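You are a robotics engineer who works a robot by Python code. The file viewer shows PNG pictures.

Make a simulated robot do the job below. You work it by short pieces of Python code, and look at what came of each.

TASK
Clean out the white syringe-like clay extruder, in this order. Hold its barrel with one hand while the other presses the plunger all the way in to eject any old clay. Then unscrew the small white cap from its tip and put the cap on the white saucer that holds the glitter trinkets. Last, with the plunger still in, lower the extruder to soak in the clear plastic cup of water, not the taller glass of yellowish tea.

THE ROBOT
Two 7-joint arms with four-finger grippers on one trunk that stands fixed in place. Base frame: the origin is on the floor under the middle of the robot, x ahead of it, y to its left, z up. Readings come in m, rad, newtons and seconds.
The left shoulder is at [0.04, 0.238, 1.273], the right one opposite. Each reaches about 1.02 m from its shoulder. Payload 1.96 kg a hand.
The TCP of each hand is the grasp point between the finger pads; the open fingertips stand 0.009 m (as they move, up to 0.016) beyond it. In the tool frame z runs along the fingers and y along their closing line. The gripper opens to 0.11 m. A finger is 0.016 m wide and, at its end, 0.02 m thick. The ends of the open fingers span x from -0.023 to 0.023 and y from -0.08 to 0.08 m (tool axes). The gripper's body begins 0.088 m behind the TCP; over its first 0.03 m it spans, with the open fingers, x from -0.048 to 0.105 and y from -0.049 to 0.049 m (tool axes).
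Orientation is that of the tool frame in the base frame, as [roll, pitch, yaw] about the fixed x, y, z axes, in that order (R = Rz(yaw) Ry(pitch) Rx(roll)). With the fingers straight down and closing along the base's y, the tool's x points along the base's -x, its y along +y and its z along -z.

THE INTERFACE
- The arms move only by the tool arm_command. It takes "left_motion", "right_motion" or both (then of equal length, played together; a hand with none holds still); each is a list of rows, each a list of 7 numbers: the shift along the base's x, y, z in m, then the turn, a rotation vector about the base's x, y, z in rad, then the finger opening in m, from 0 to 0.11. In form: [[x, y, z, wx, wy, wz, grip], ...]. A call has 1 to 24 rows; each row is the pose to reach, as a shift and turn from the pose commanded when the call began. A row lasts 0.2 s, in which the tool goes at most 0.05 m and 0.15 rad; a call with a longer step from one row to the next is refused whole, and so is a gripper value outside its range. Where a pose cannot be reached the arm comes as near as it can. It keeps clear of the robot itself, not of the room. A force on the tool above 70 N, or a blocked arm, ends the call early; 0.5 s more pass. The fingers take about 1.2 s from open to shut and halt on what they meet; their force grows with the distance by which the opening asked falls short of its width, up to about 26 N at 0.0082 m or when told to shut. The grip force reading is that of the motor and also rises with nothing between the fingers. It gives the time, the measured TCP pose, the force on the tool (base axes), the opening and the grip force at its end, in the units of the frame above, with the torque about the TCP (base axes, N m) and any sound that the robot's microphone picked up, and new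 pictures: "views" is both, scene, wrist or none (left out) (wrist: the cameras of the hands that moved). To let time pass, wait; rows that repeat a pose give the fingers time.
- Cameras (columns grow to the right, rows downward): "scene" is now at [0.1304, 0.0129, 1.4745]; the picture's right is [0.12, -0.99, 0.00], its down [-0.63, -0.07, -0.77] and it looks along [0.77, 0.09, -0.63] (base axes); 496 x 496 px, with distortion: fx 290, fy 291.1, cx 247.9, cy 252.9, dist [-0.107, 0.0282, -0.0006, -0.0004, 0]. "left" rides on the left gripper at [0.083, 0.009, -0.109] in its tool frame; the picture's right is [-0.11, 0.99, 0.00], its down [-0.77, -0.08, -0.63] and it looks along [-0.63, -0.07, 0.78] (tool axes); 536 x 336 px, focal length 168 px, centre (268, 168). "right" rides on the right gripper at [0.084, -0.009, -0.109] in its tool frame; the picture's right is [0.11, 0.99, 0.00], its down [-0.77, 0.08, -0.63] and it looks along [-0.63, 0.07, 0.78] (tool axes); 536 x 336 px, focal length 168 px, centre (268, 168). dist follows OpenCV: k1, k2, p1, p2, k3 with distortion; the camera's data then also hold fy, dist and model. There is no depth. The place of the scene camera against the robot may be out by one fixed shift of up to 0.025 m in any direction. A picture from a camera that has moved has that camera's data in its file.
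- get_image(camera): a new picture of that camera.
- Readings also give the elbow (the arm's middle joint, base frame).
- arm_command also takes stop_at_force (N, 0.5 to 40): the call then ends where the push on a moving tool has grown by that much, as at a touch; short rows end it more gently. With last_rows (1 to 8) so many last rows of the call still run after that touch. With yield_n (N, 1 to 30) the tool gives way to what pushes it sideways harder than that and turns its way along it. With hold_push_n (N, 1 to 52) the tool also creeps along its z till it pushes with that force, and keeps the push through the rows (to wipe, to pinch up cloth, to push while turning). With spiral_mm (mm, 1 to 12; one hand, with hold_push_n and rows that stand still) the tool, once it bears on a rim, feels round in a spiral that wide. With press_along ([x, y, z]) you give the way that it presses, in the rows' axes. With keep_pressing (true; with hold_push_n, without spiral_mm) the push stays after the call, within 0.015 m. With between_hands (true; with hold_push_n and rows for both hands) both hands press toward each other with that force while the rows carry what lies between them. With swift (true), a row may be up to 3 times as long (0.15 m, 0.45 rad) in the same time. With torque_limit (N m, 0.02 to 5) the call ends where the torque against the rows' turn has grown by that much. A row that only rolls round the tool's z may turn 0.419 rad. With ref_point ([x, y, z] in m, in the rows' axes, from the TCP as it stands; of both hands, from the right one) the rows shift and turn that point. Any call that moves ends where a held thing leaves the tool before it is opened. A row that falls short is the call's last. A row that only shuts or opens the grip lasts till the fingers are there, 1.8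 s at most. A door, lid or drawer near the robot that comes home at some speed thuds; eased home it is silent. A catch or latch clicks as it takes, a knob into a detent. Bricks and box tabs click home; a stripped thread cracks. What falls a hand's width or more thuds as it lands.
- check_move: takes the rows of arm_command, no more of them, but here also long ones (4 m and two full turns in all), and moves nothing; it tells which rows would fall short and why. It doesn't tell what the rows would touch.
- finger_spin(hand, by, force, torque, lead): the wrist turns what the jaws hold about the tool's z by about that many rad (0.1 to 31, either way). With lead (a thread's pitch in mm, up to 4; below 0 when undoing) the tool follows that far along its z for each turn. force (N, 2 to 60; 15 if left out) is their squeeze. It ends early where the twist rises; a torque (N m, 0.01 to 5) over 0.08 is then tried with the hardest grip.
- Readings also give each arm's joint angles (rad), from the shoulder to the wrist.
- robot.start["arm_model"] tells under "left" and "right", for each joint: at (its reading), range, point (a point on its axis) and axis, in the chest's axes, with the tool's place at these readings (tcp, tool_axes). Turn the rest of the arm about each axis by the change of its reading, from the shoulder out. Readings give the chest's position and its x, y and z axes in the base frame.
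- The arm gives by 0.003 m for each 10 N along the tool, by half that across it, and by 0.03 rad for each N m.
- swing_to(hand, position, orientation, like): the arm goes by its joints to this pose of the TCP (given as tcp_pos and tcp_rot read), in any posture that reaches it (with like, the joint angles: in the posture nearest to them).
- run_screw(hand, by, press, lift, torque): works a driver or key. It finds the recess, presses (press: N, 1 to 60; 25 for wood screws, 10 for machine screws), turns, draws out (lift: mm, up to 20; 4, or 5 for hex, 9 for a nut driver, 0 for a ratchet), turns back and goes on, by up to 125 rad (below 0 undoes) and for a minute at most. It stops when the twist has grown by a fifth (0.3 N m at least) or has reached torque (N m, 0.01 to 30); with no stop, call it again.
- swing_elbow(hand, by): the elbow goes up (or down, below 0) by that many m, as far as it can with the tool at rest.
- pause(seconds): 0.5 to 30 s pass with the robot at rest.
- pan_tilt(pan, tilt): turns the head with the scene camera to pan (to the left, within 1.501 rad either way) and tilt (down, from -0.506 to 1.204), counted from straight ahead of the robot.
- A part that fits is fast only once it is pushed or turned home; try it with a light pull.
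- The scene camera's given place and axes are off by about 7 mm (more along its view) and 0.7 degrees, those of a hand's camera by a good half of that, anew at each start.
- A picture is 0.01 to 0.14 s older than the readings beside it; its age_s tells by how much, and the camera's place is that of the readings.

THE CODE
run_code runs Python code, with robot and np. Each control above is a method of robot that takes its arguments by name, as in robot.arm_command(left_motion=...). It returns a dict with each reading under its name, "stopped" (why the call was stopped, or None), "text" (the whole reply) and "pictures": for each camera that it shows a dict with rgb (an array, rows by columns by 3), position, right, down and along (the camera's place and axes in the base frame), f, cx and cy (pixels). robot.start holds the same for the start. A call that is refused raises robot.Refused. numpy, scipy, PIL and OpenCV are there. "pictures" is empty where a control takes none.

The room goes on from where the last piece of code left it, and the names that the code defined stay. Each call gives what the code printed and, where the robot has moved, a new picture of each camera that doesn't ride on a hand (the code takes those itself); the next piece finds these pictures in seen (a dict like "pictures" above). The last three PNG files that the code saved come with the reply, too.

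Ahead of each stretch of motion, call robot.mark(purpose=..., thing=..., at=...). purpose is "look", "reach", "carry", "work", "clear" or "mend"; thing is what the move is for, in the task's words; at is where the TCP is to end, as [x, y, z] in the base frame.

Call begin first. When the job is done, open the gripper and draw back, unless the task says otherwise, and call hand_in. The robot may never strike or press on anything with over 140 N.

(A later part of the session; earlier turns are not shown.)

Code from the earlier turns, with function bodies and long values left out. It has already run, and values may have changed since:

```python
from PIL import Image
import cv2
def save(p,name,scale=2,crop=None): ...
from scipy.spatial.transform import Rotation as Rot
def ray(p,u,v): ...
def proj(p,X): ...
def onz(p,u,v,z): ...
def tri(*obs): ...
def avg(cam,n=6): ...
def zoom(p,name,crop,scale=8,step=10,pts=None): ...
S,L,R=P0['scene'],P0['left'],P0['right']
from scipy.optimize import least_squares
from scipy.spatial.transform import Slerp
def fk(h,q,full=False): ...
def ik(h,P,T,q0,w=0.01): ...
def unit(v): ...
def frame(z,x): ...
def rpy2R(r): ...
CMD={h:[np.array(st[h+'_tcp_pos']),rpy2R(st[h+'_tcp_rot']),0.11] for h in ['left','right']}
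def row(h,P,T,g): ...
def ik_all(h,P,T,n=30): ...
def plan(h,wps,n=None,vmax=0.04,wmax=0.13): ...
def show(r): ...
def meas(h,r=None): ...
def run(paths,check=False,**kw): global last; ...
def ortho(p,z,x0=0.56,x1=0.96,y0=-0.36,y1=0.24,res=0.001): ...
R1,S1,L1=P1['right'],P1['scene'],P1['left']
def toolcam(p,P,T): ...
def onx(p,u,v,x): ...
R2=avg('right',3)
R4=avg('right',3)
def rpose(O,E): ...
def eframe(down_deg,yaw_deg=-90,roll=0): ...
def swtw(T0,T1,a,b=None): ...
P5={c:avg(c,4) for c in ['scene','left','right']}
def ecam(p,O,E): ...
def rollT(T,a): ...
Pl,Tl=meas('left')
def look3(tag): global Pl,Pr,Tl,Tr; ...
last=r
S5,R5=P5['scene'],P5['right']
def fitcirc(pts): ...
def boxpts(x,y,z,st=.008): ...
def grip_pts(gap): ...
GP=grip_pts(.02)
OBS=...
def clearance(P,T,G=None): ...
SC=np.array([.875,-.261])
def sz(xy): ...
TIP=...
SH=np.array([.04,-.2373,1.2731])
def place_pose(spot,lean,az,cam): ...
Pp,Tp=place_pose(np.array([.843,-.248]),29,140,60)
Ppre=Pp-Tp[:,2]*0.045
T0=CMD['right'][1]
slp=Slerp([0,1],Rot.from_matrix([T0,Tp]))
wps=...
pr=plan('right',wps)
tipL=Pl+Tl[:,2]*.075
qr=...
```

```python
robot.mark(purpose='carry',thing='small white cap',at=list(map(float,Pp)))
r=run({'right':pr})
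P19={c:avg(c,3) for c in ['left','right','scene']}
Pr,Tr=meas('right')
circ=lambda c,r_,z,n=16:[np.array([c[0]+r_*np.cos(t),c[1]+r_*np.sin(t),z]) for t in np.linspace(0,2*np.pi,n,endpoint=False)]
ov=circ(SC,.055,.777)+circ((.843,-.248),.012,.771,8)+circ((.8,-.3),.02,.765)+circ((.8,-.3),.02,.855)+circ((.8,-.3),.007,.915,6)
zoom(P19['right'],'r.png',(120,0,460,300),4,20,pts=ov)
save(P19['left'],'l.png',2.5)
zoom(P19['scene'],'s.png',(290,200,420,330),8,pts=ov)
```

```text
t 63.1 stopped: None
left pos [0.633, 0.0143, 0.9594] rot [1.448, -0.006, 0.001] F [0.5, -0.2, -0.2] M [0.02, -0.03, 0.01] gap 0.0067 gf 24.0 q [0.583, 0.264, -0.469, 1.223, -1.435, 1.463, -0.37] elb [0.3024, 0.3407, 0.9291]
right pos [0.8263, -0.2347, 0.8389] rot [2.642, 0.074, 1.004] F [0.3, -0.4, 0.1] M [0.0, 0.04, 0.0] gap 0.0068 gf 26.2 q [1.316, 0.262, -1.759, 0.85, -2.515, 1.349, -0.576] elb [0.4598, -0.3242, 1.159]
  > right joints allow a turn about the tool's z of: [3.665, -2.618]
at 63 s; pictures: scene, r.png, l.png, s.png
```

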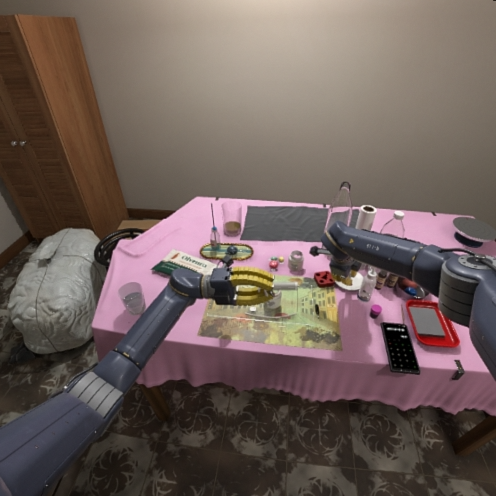

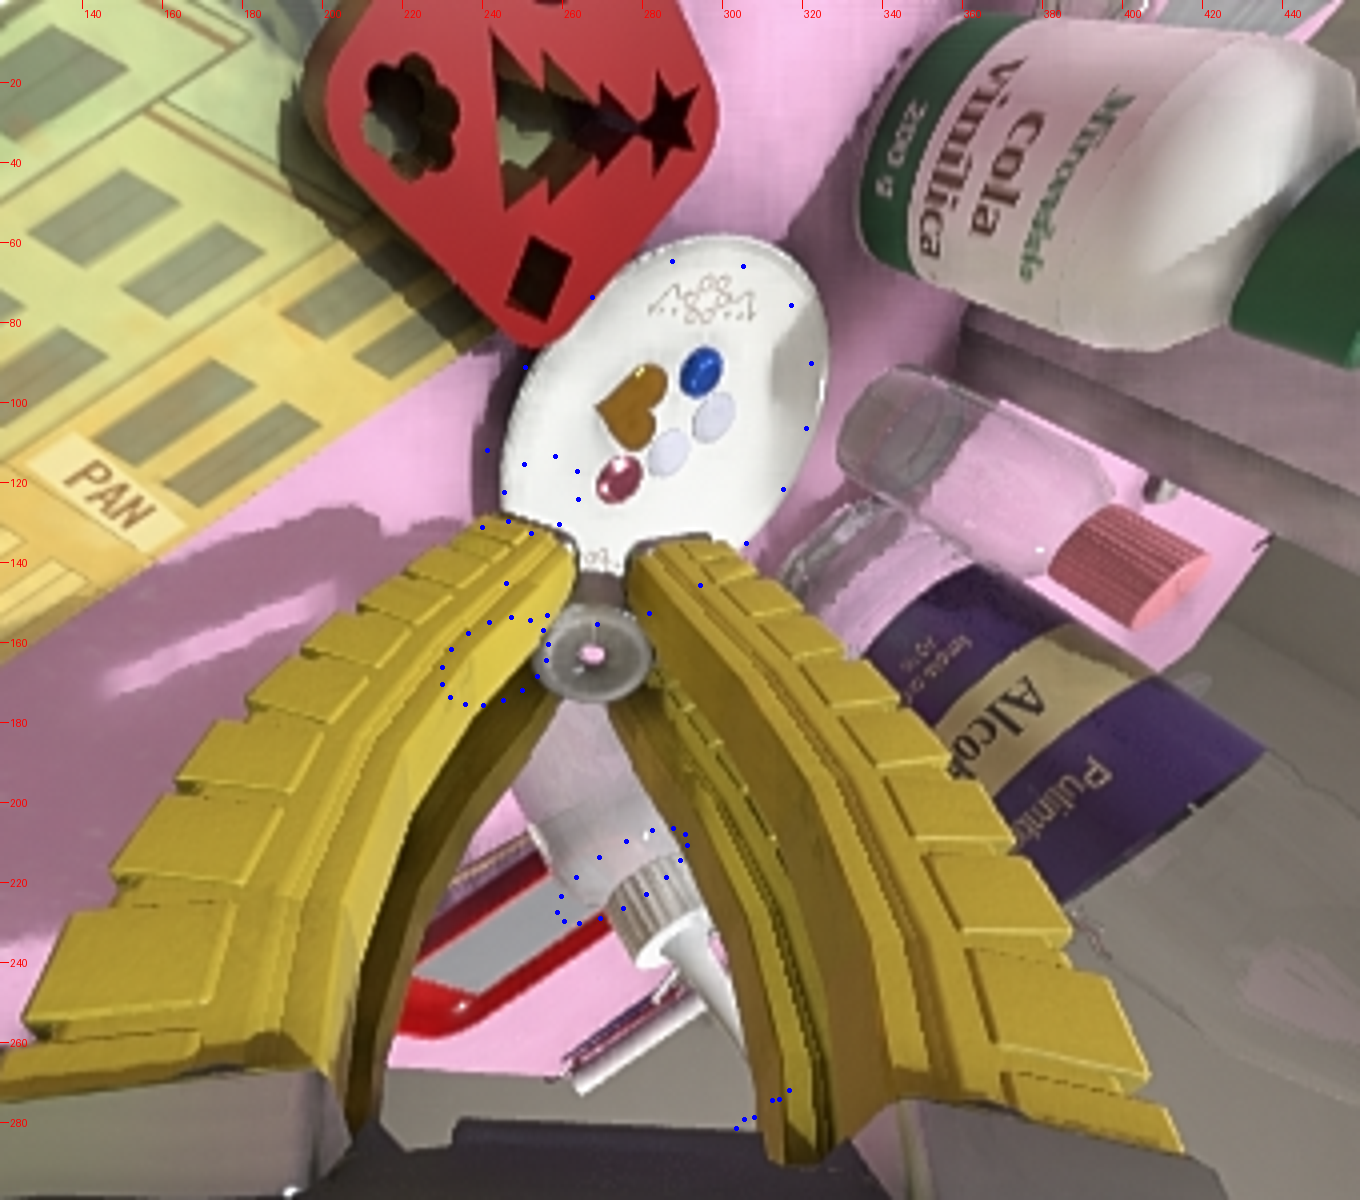

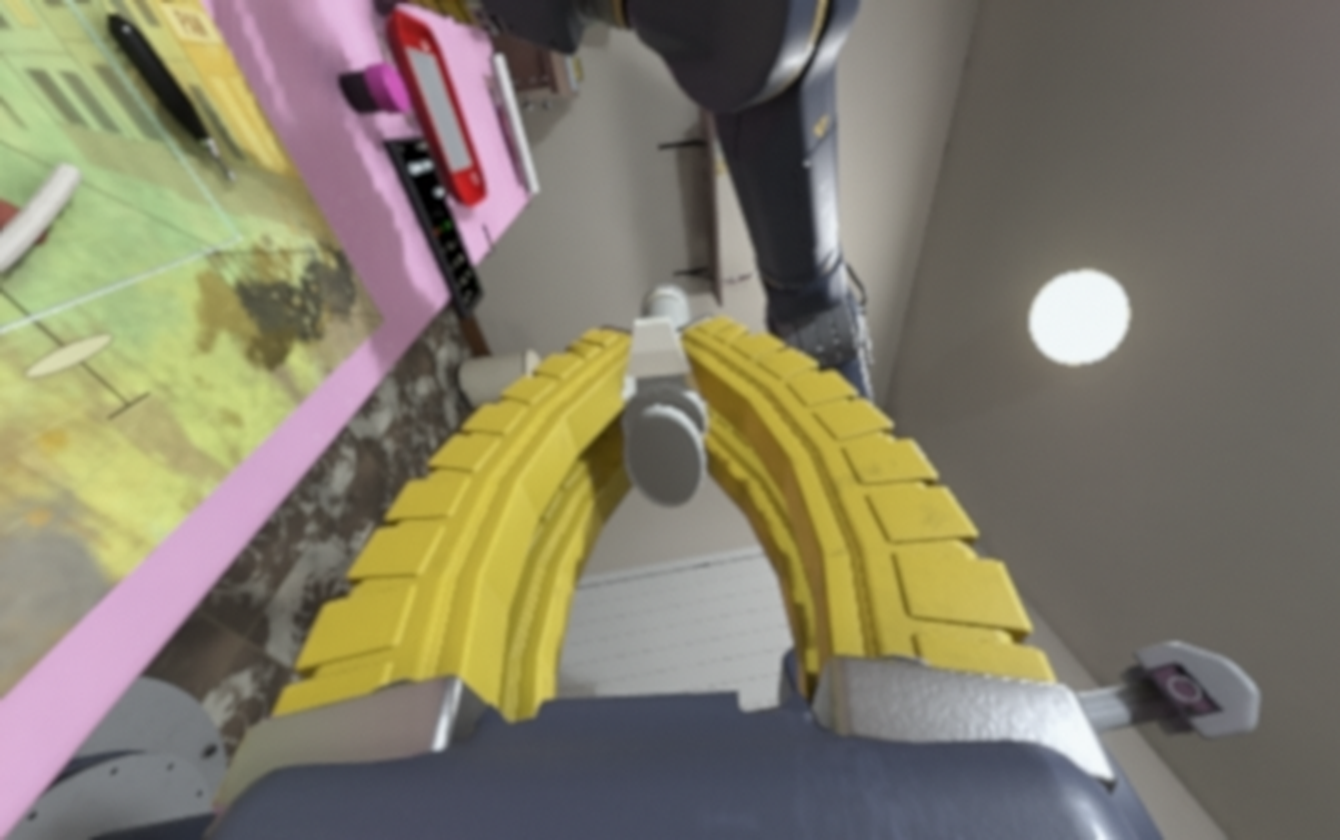

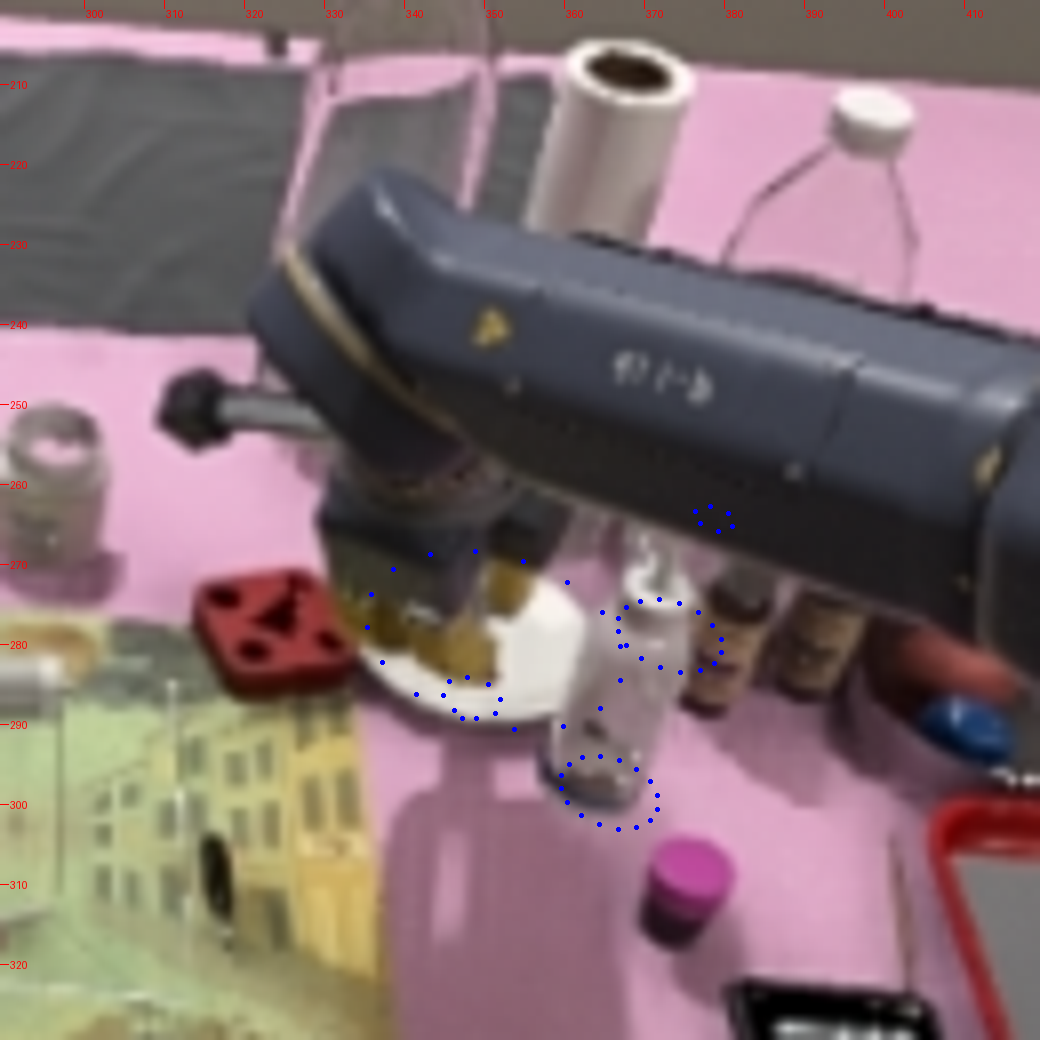

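```python
R19=P19['right']
def blob(p,u,v,kind,w=9):
    im=p['rgb'][int(v)-w:int(v)+w+1,int(u)-w:int(u)+w+1].astype(float)
    m={'b':im[...,2]-im[...,0]>45,'r':(im[...,0]-im[...,1]>35)&(im[...,2]>im[...,1]),'h':(im[...,0]-im[...,2]>60)&(im[...,1]>im[...,2]+25)}[kind]
    yy,xx=np.nonzero(m);h=cv2.convexHull(np.c_[xx,yy].astype(np.int32));M=cv2.moments(h)
    return M['m10']/M['m00']+int(u)-w,M['m01']/M['m00']+int(v)-w
G0={'b':[.892,-.25,.771],'r':[.858,-.264,.771],'h':[.871,-.247,.771]}
obs={k:[(p,*blob(p,*proj(p,X),k,16)) for p in (R1,R2,R4,R19)] for k,X in G0.items()}
def corr(p,d):
    q=dict(p);C=np.c_[p['right'],p['down'],p['along']];C2=C@Rot.from_rotvec(d[3:6]).as_matrix()
    q['position']=p['position']+C@d[:3];q['right'],q['down'],q['along']=C2.T;return q
Rt0=dict(R19,position=np.array([.084,-.009,-.109]),right=np.array([.105,.9945,0]),down=np.array([-.7718,.0818,-.6306]),along=np.array([-.6272,.0658,.7762]))
mat=[[(R1,170,66),(R19,145.5,123.5)],[(R1,152.3,54.3),(R19,165.7,130.8)],[(R1,186.3,77.3),(R19,133.5,107.5)]]
def f(x):
    d=x[:6];res=[d[:3]/.004,d[3:]/.008]
    for i,k in enumerate(obs):
        for p,u_,v_ in obs[k]: res.append((proj(corr(p,d),x[6+3*i:9+3*i])-[u_,v_])/1.)
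    for i,m in enumerate(mat):
        for p,u_,v_ in m: res.append((proj(corr(p,d),np.r_[x[15+2*i:17+2*i],.764])-[u_,v_])/1.5)
    res.append((proj(corr(Rt0,d),[0,0,0])-[267.5,163])/1.)
    return np.concatenate(res)
x0=np.r_[np.zeros(6),np.ravel(list(G0.values())),np.ravel([onz(*m[0],.764)[:2] for m in mat])]
s=least_squares(f,x0);dR=s.x[:6];print(s.x,np.abs(s.fun).max(),s.cost)
Rc=corr(R19,dR);R1c=corr(R1,dR)
for z in [.774,.778,.782]:
    print(z,fitcirc([onz(Rc,u_,v_,z) for u_,v_ in [(244.5,120),(247,102),(280,61),(300,57.8),(319,67),(326.5,90),(322,114),(311,133)]]),fitcirc([onz(R1c,u_,v_,z) for u_,v_ in [(67.3,127),(72,116.5),(90,111.8),(115,115.3),(140,127),(160,144),(167,162),(150,174),(125,171.7),(100,161),(80,148)]]))
print('heart tip',onz(Rc,268,101,.770),'spray',fitcirc([onz(R1c,u_,v_,.766) for u_,v_ in [(33,54.3),(45,57),(60,65),(73,77),(82,91)]]))
Image.fromarray(np.hstack([ortho(q,.771,.80,.95,-.335,-.185,.00025) for q in (Rc,R1c)])).save('o.png')
```

```text
[ 0.0004  0.0012  0.0005 -0.008   0.0048 -0.0084  0.8999 -0.2496  0.769
  0.8661 -0.2658  0.7676  0.8781 -0.2468  0.7683  0.7606 -0.1898  0.7605
 -0.2064  0.7658 -0.1753] 3.595529912299734 24.586679078888153
0.774 (array([ 0.8819, -0.2672]), np.float64(0.05822855489689371)) (array([ 0.8865, -0.2659]), np.float64(0.05742957075168464))
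0.778 (array([ 0.8804, -0.2635]), np.float64(0.05668662797706901)) (array([ 0.8812, -0.2621]), np.float64(0.05597385343328169))
0.782 (array([ 0.8789, -0.2598]), np.float64(0.0551447010572414)) (array([ 0.8758, -0.2584]), np.float64(0.05451813611489084))
heart tip [ 0.8665 -0.2378  0.77  ] spray (array([ 0.8046, -0.3014]), np.float64(0.020372801657859433))
at 63 s; pictures: o.png
```

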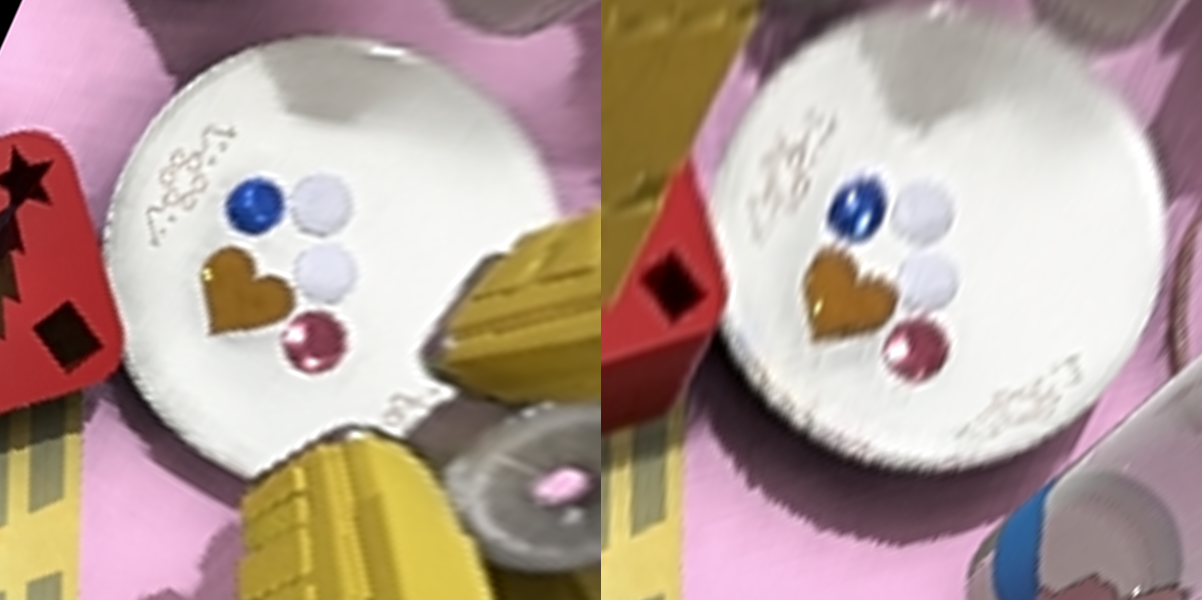

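```python
SC=np.array([.880,-.262])
OBS[:3]=[((.8046,-.301),.021,.86),((.8046,-.301),.013,.88),((.8046,-.301),.006,.92)]
Pp=np.r_[np.array([.852,-.2475])-Tp[:2,2]*.006,0.8035]
print(Pp,clearance(Pp,Tp))
CMD['right'][0]=meas('right')[0]
path=plan('right',[(Pp,Tp,0.0)],n=9)
robot.mark(purpose='carry',thing='small white cap',at=list(map(float,Pp)))
txt=robot.check_move(right_motion=[row('right',*p) for p in path])['text'];print(txt)
if 'every row' in txt:
    r=run({'right':path},stop_at_force=1.8)
    P20={c:avg(c,3) for c in ['right','scene']}
    zoom(corr(P20['right'],dR),'r.png',(180,40,380,300),5,20,pts=circ(SC,.056,.7785)+circ((.852,-.2475),.012,.771,8))
    zoom(P20['scene'],'s.png',(290,200,420,330),8)
```

```text
[ 0.8498 -0.2456  0.8035] [0.0255 0.024  0.026  0.0489 0.0669 0.0518 0.1074 0.1027 0.0138 0.1307]
every row is in reach
t 65.5 stopped: None
left pos [0.6331, 0.0144, 0.9594] rot [1.448, -0.006, 0.001] F [0.7, -0.1, -1.2] M [0.01, -0.02, 0.0] gap 0.0067 gf 24.3 q [0.583, 0.264, -0.469, 1.223, -1.435, 1.463, -0.37] elb [0.3024, 0.3407, 0.9291]
right pos [0.8473, -0.2447, 0.8057] rot [2.644, 0.074, 1.004] F [0.0, -0.1, 0.7] M [0.03, -0.02, -0.02] gap 0.0068 gf 26.8 q [1.251, 0.159, -1.71, 0.564, -2.45, 1.22, -0.693] elb [0.456, -0.2768, 1.1294]
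  > right joints allow a turn about the tool's z of: [3.84, -2.443]
at 66 s; pictures: scene, r.png, s.png
```

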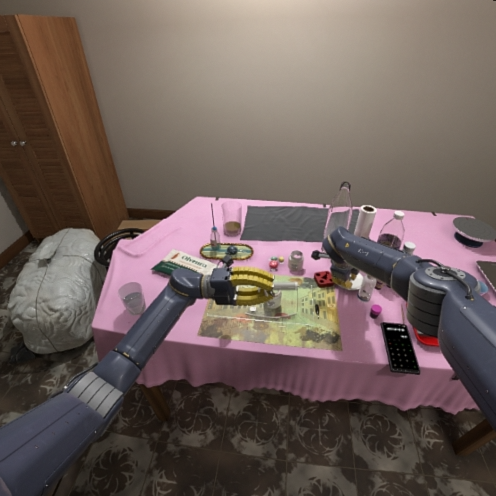

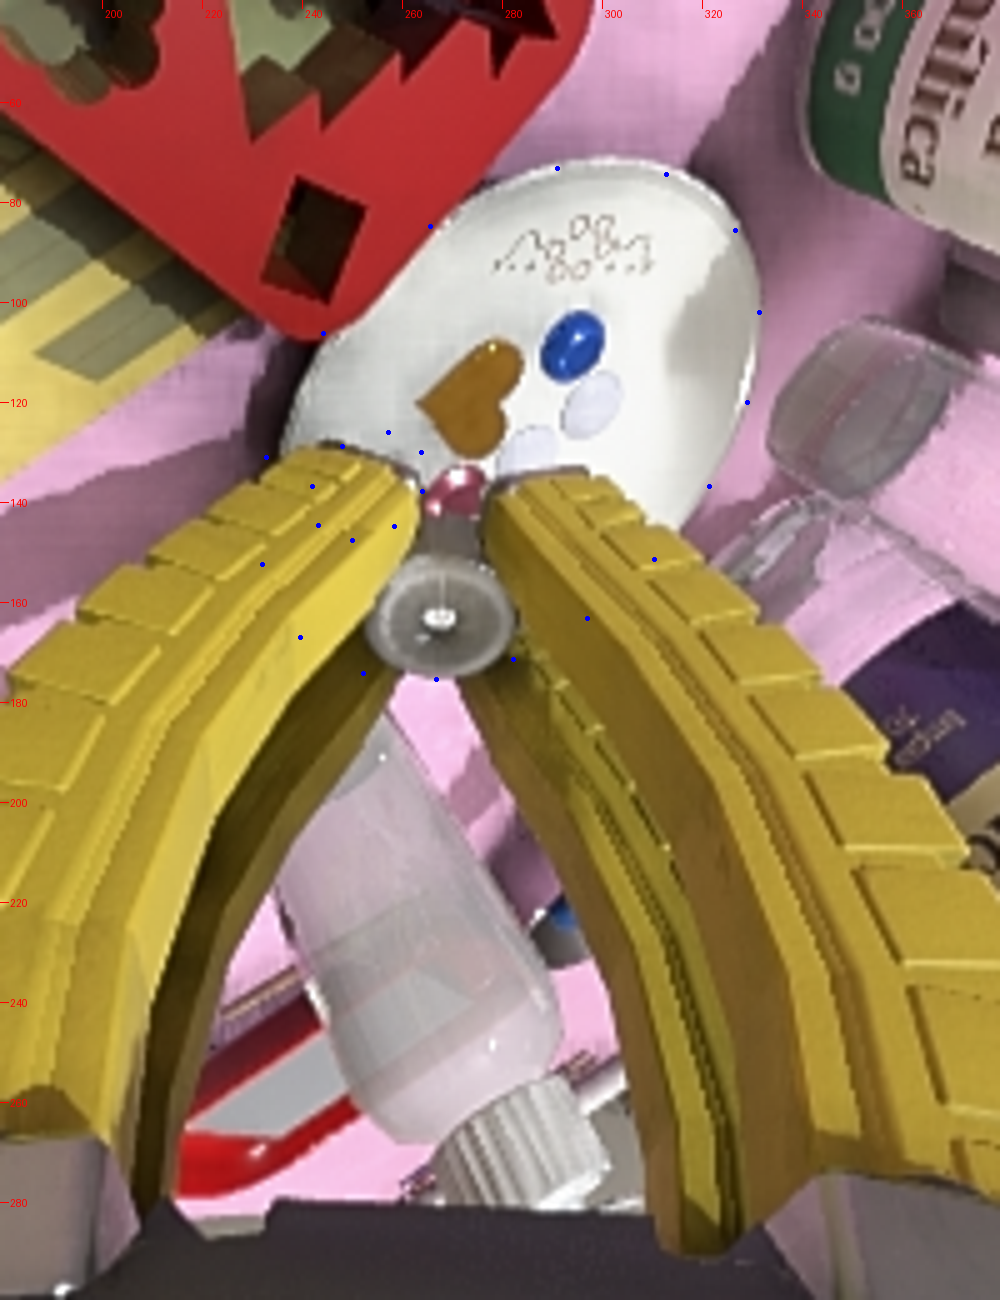

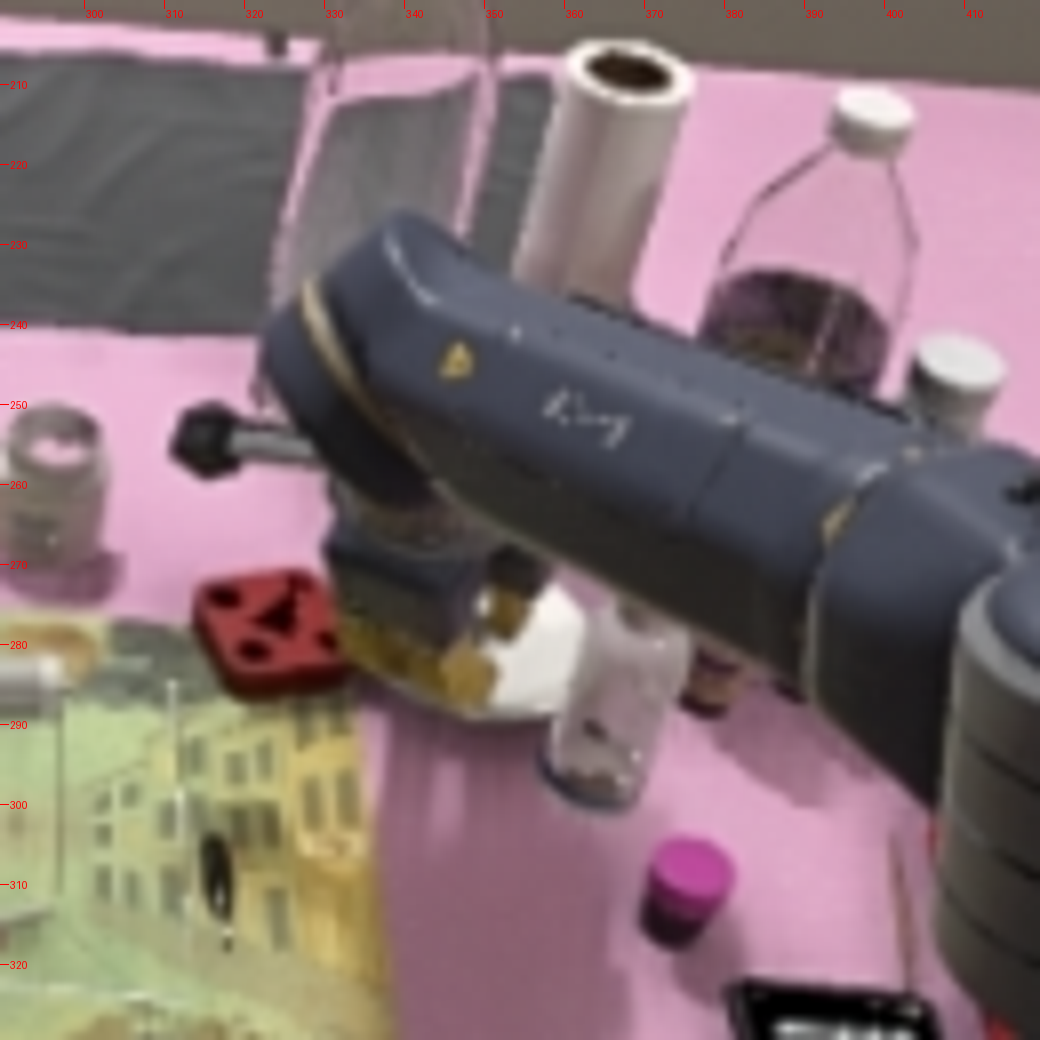

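```python
Pn=CMD['right'][0]+[.005,-.002,-.003]
path=[(CMD['right'][0]*.4+Pn*.6,Tp,0.0),(Pn,Tp,0.0)]
txt=robot.check_move(right_motion=[row('right',*p) for p in path])['text'];print(txt)
if 'every row' in txt:
    r=run({'right':path},stop_at_force=1.8)
    robot.mark(purpose='clear',thing='small white cap',at=list(map(float,Pn)))
    r=run({'right':[(CMD['right'][0],CMD['right'][1],0.02)]})
    P21={c:avg(c,3) for c in ['right','scene']}
    zoom(corr(P21['right'],dR),'r.png',(200,60,350,210),7,20)
```

```text
every row is in reach
t 66.4 stopped: None
left pos [0.633, 0.0143, 0.9594] rot [1.448, -0.006, 0.001] F [-0.7, 0.0, -1.2] M [0.03, -0.02, 0.01] gap 0.0067 gf 24.1 q [0.583, 0.264, -0.469, 1.223, -1.435, 1.463, -0.37] elb [0.3024, 0.3407, 0.9291]
right pos [0.8522, -0.2448, 0.8019] rot [2.644, 0.074, 1.004] F [0.2, -0.8, -0.5] M [-0.02, 0.0, 0.03] gap 0.0068 gf 27.6 q [1.239, 0.124, -1.695, 0.471, -2.428, 1.189, -0.738] elb [0.4572, -0.2596, 1.1245]
  > right joints allow a turn about the tool's z of: [3.84, -2.269]
t 67.2 stopped: None
left pos [0.633, 0.0144, 0.9594] rot [1.448, -0.006, 0.001] F [-0.1, -0.1, 0.5] M [-0.02, 0.0, 0.01] gap 0.0067 gf 24.5 q [0.583, 0.264, -0.469, 1.223, -1.435, 1.463, -0.37] elb [0.3024, 0.3407, 0.9291]
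right pos [0.8522, -0.2447, 0.8019] rot [2.644, 0.074, 1.004] F [-1.0, -0.4, 0.6] M [-0.02, -0.02, 0.0] gap 0.0218 gf 4.4 q [1.239, 0.124, -1.695, 0.471, -2.428, 1.189, -0.738] elb [0.4572, -0.2596, 1.1245]
  > right joints allow a turn about the tool's z of: [3.84, -2.269]
at 67 s; pictures: scene, r.png
```

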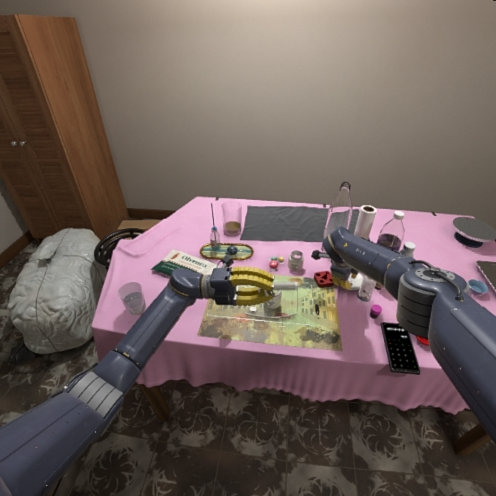

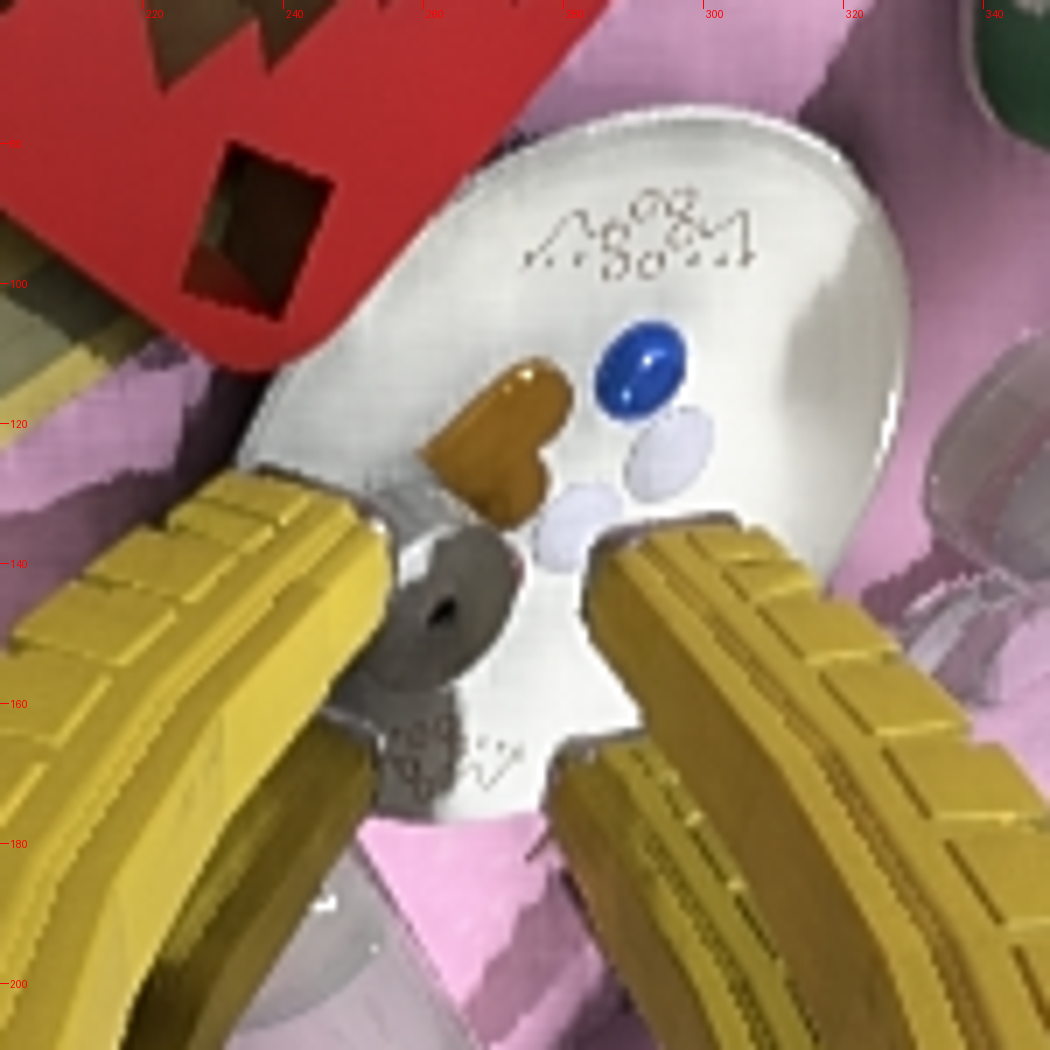

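```python
S21=avg('scene',8)
def cupov(c,rb,rt,h): return circ(c,rb,.764,24)+circ(c,rt,.764+h,24)
def enh(p,crop):
    q=dict(p);im=p['rgb'].astype(float);sub=im[crop[1]:crop[3],crop[0]:crop[2]]
    lo,hi=np.percentile(sub,1),np.percentile(sub,99.5);q['rgb']=np.clip((im-lo)/(hi-lo)*255,0,255).astype(np.uint8);return q
ov=cupov((.676,.441),.025,.035,.075)
zoom(enh(S21,(110,275,155,320)),'s.png',(110,275,155,320),20,5,pts=ov)
zoom(enh(L,(288,148,332,194)),'l.png',(288,148,332,194),20,5,pts=ov)
zoom(corr(P16['right'],dR),'r.png',(270,50,325,110),15,5,pts=ov)
```

```text
at 67 s; pictures: s.png, l.png, r.png
```

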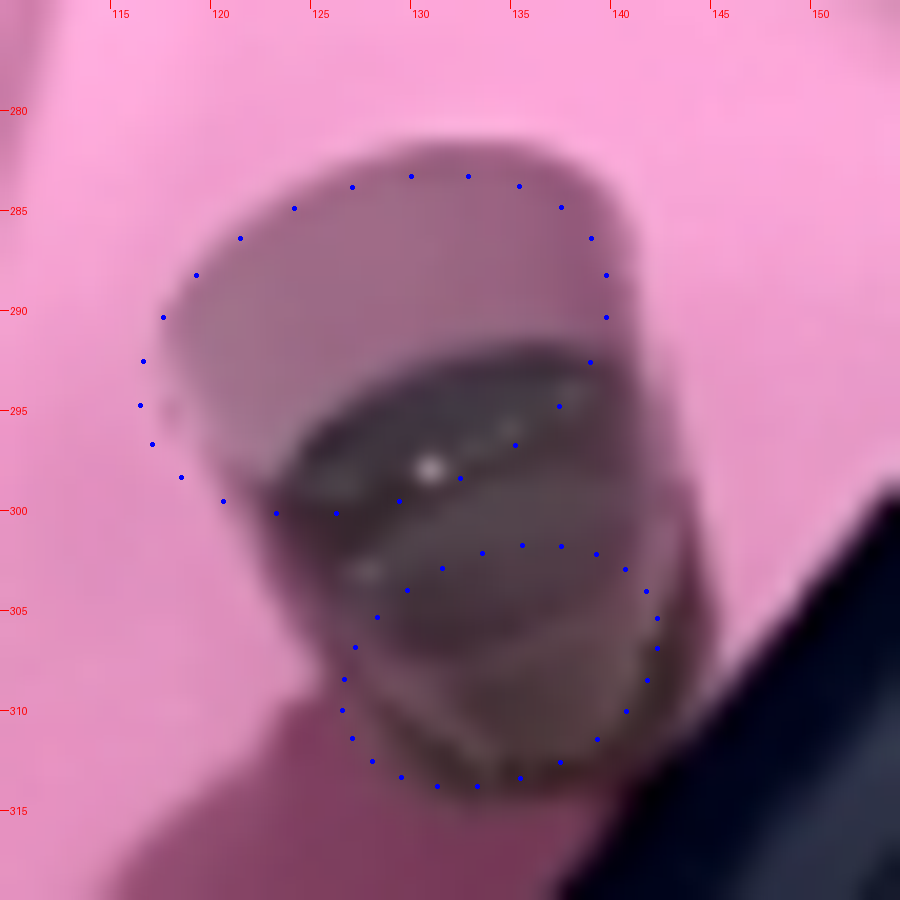

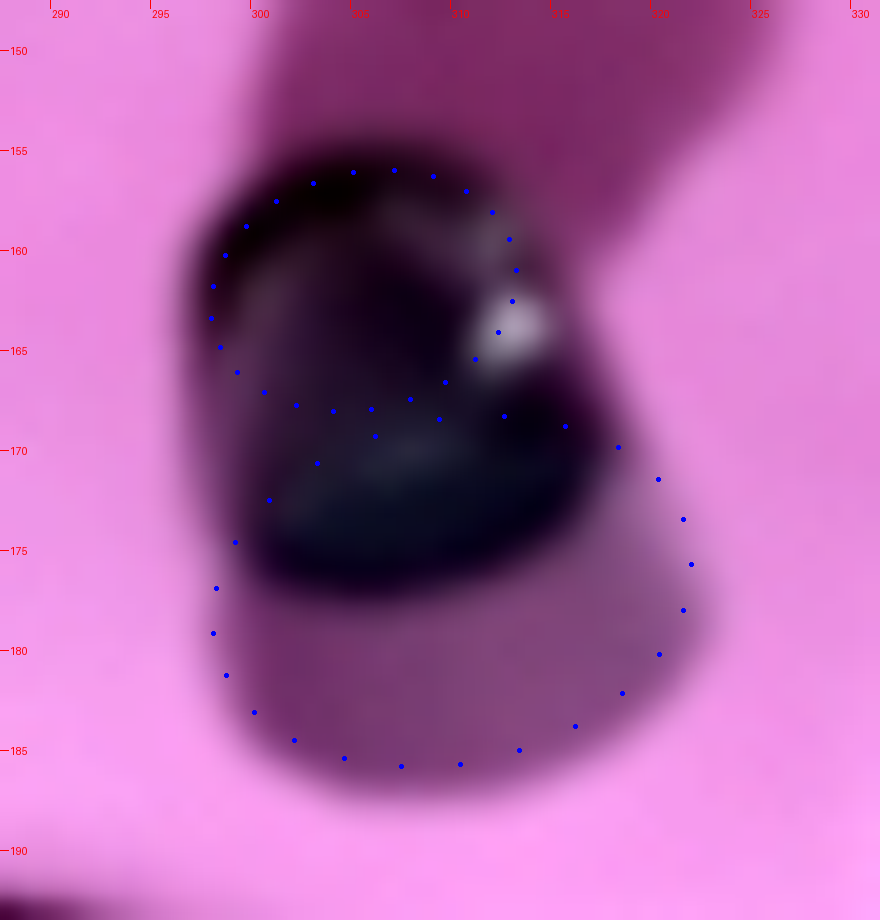

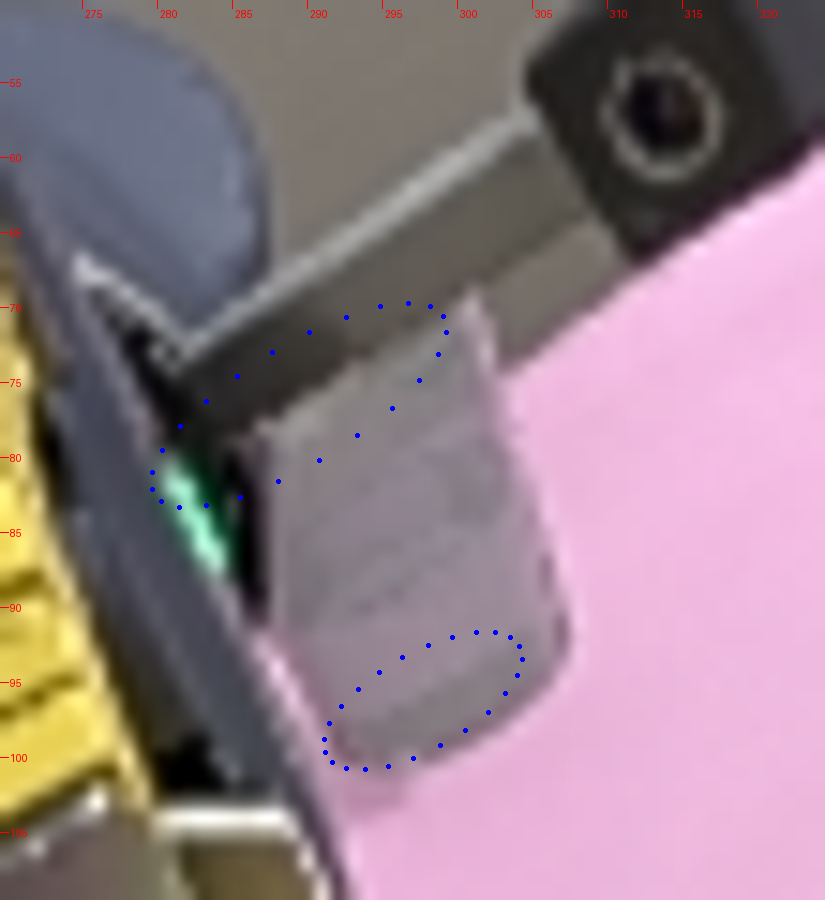

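```python
Pc,Tc=CMD['right'][0].copy(),CMD['right'][1].copy()
Pend=np.array([0.66,-0.23,1.0])
robot.mark(purpose='clear',thing='small white cap',at=list(map(float,Pend)))
pr=plan('right',[(Pc+[-.010,.010,.04],Tc,0.02),(Pc+[-.055,.018,.125],Tc,0.02),(Pend,Tc,0.06)],n=10)
print([clearance(P,T,grip_pts(g)).min().round(3) for P,T,g in pr])
txt=robot.check_move(right_motion=[row('right',*p) for p in pr])['text'];print(txt)
if 'every row' in txt:
    r=run({'right':pr})
    P22={c:avg(c,3) for c in ['right','scene']}
    zoom(P22['scene'],'s.png',(290,200,420,330),8);save(P22['right'],'r.png',2.5)
CUP=np.array([.678,.441])
CMD['left'][0]=meas('left')[0]
Tcup=frame([0,0,-1],[1,0,0]);T0=CMD['left'][1]
slp=Slerp([0,1],Rot.from_matrix([T0,Tcup]))
pl=plan('left',[(np.array([0.65,0.2,0.985]),slp(.55).as_matrix(),0),(np.array([0.672,0.385,0.965]),slp(.95).as_matrix(),0),(np.r_[CUP,0.935],Tcup,0)])
run({'left':pl},check=True)
ql=np.array(last['left_joint angles'])
for P,T,g in pl:
    ql,e1,_=ik('left',P,T,ql);J=fk('left',ql,True)[2]
    print('tip',P+T[:,2]*.072,ql.round(2),'wrist',J[5].round(3),'elbow',J[3].round(2))
```

```text
[np.float64(0.012), np.float64(0.024), np.float64(0.028), np.float64(0.036), np.float64(0.033), np.float64(0.051), np.float64(0.078), np.float64(0.107), np.float64(0.129), np.float64(0.139)]
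every row is in reach
t 69.9 stopped: None
left pos [0.633, 0.0143, 0.9594] rot [1.448, -0.006, 0.001] F [0.6, -1.1, -0.5] M [0.03, -0.03, 0.0] gap 0.0067 gf 24.1 q [0.583, 0.264, -0.469, 1.223, -1.435, 1.463, -0.37] elb [0.3024, 0.3407, 0.9291]
right pos [0.6594, -0.2295, 1.0047] rot [2.638, 0.074, 1.008] F [0.0, -0.1, -0.5] M [0.01, 0.01, 0.0] gap 0.0622 gf 2.8 q [1.648, 0.586, -1.871, 1.805, -2.611, 1.806, -0.3] elb [0.4237, -0.4588, 1.2929]
  > right joints allow a turn about the tool's z of: [3.491, -3.142]
16 rows: every row is in reach
tip [ 0.6335 -0.0504  0.9676] [ 0.59  0.29 -0.48  1.25 -1.46  1.45 -0.32] wrist [0.633 0.249 0.944] elbow [0.3  0.35 0.93]
tip [ 0.6346 -0.0346  0.9658] [ 0.61  0.34 -0.5   1.31 -1.51  1.44 -0.24] wrist [0.635 0.265 0.971] elbow [0.31 0.37 0.94]
tip [ 0.6365 -0.011   0.9623] [ 0.65  0.41 -0.54  1.36 -1.58  1.44 -0.14] wrist [0.636 0.286 1.006] elbow [0.31 0.4  0.96]
tip [0.6386 0.0153 0.9578] [ 0.7   0.48 -0.58  1.4  -1.65  1.46 -0.06] wrist [0.639 0.304 1.039] elbow [0.32 0.43 0.98]
tip [0.641  0.0441 0.9525] [ 0.76  0.54 -0.63  1.43 -1.72  1.5  -0.01] wrist [0.641 0.32  1.07 ] elbow [0.33 0.45 1.01]
tip [0.6437 0.0752 0.9466] [ 0.82  0.59 -0.69  1.45 -1.79  1.55  0.02] wrist [0.644 0.334 1.098] elbow [0.33 0.47 1.03]
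tip [0.6465 0.1085 0.9404] [ 0.88  0.64 -0.75  1.46 -1.85  1.6   0.04] wrist [0.646 0.346 1.124] elbow [0.34 0.49 1.06]
tip [0.6494 0.1437 0.9341] [ 0.94  0.69 -0.82  1.46 -1.92  1.66  0.05] wrist [0.649 0.356 1.146] elbow [0.34 0.5  1.08]
tip [0.6528 0.1816 0.9275] [ 1.01  0.72 -0.89  1.45 -1.99  1.72  0.03] wrist [0.653 0.365 1.165] elbow [0.35 0.51 1.11]
tip [0.6568 0.2232 0.9203] [ 1.08  0.75 -0.97  1.44 -2.06  1.78  0.01] wrist [0.657 0.375 1.179] elbow [0.35 0.52 1.13]
tip [0.6612 0.2673 0.9127] [ 1.14  0.78 -1.05  1.42 -2.14  1.83 -0.03] wrist [0.661 0.384 1.189] elbow [0.35 0.53 1.15]
tip [0.6657 0.3125 0.9049] [ 1.19  0.8  -1.13  1.39 -2.22  1.87 -0.07] wrist [0.666 0.394 1.194] elbow [0.35 0.54 1.16]
tip [0.6701 0.3577 0.897 ] [ 1.24  0.81 -1.21  1.36 -2.3   1.91 -0.11] wrist [0.67  0.401 1.194] elbow [0.35 0.54 1.18]
tip [0.674  0.3989 0.8866] [ 1.26  0.82 -1.26  1.32 -2.35  1.91 -0.15] wrist [0.674 0.416 1.186] elbow [0.35 0.54 1.18]
tip [0.6767 0.4276 0.8709] [ 1.26  0.83 -1.28  1.28 -2.37  1.88 -0.18] wrist [0.677 0.433 1.171] elbow [0.35 0.54 1.18]
tip [0.678 0.441 0.863] [ 1.25  0.83 -1.29  1.25 -2.38  1.87 -0.2 ] wrist [0.678 0.441 1.163] elbow [0.35 0.54 1.18]
at 70 s; pictures: scene, s.png, r.png
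```

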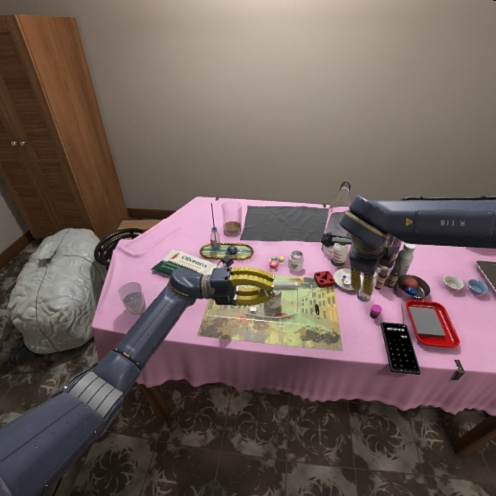

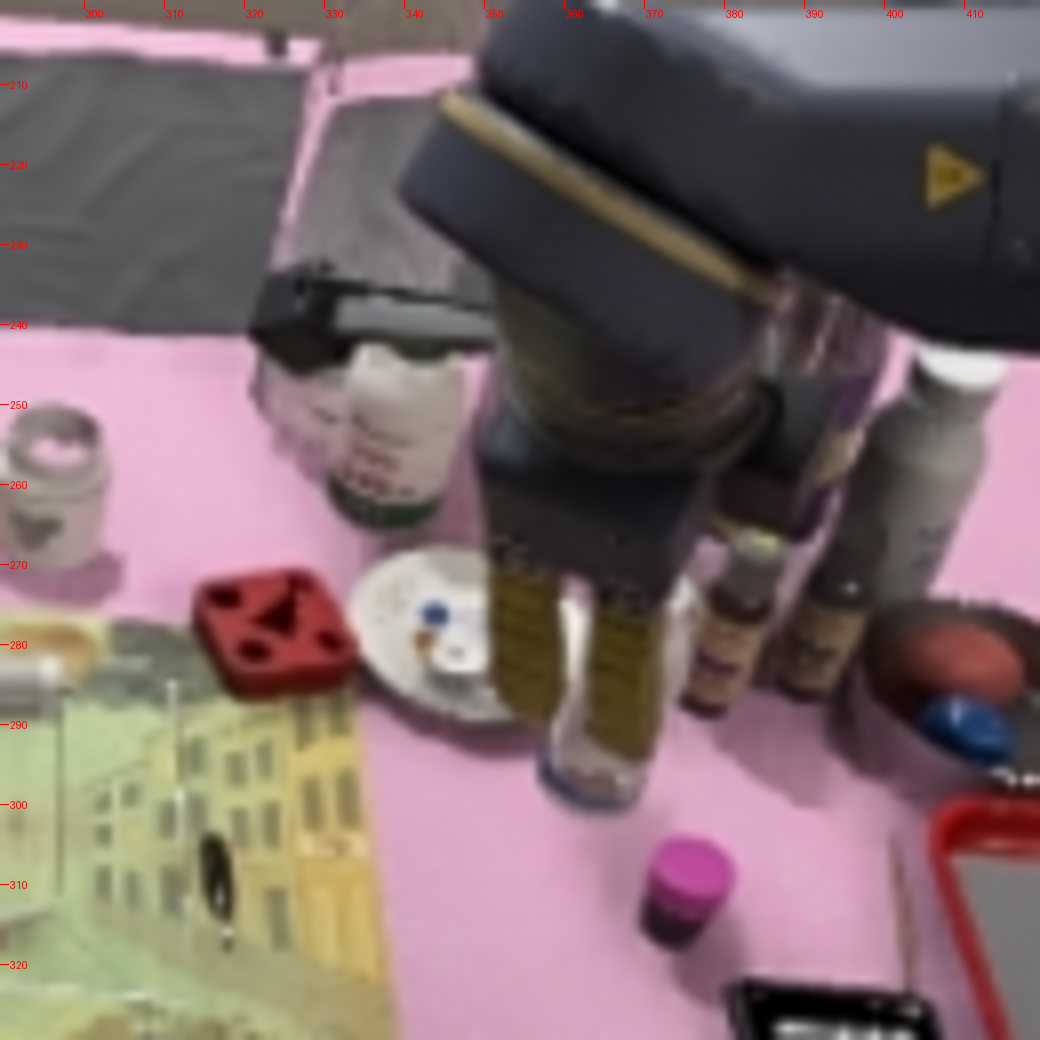

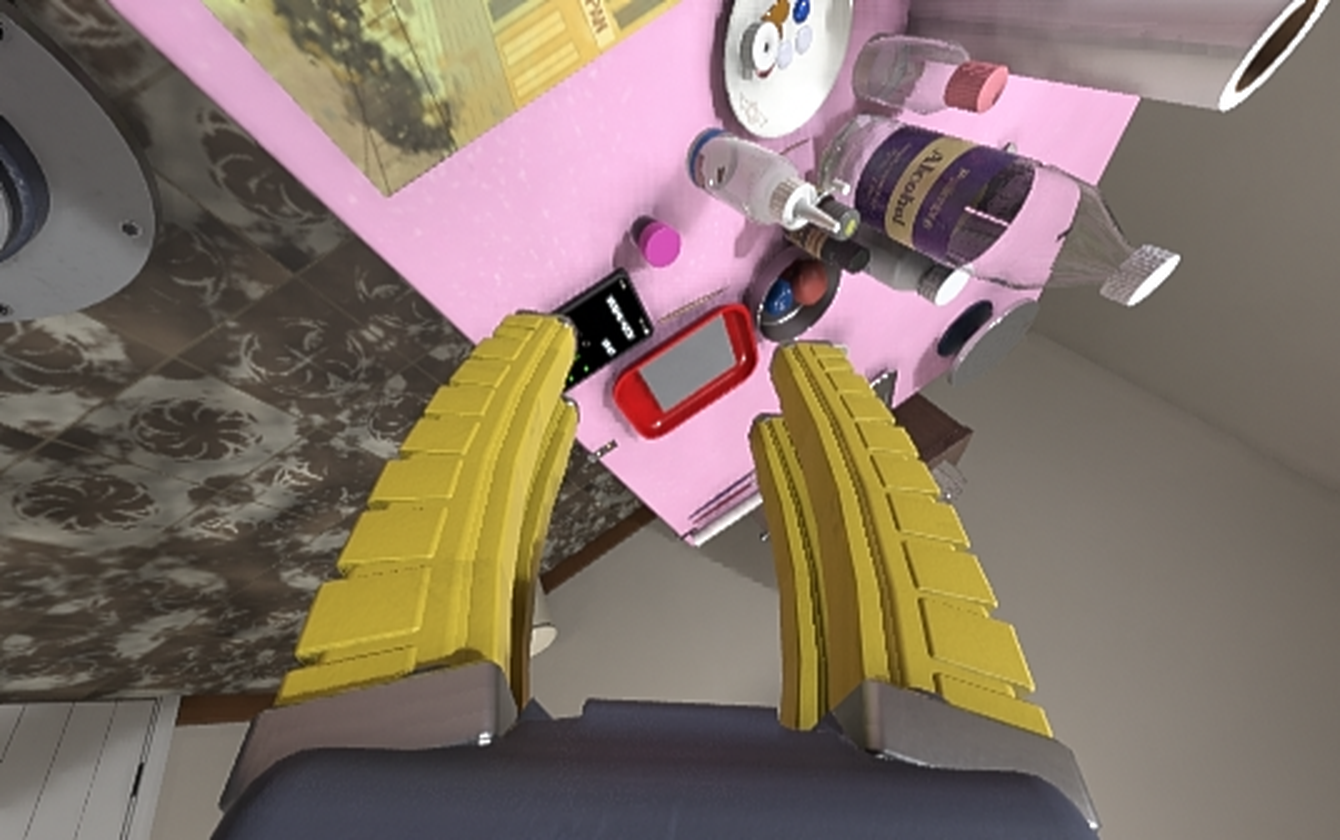

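```python
Rc=corr(avg('right',8),dR)
zoom(Rc,'r.png',(282,0,347,58),16,10,pts=[[.8661,-.2658,.769],[.8999,-.2496,.769],[.8781,-.2468,.769]])
zoom(avg('scene',8),'s.png',(328,262,368,295),22,5)
print(tri((Rc,306.5,18.7),(corr(P21['right'],dR),263,146.5)))
```

```text
(array([ 0.8581, -0.2515,  0.7833]), [0.0005849832573812001, 0.00058498325738114])
at 70 s; pictures: r.png, s.png
```

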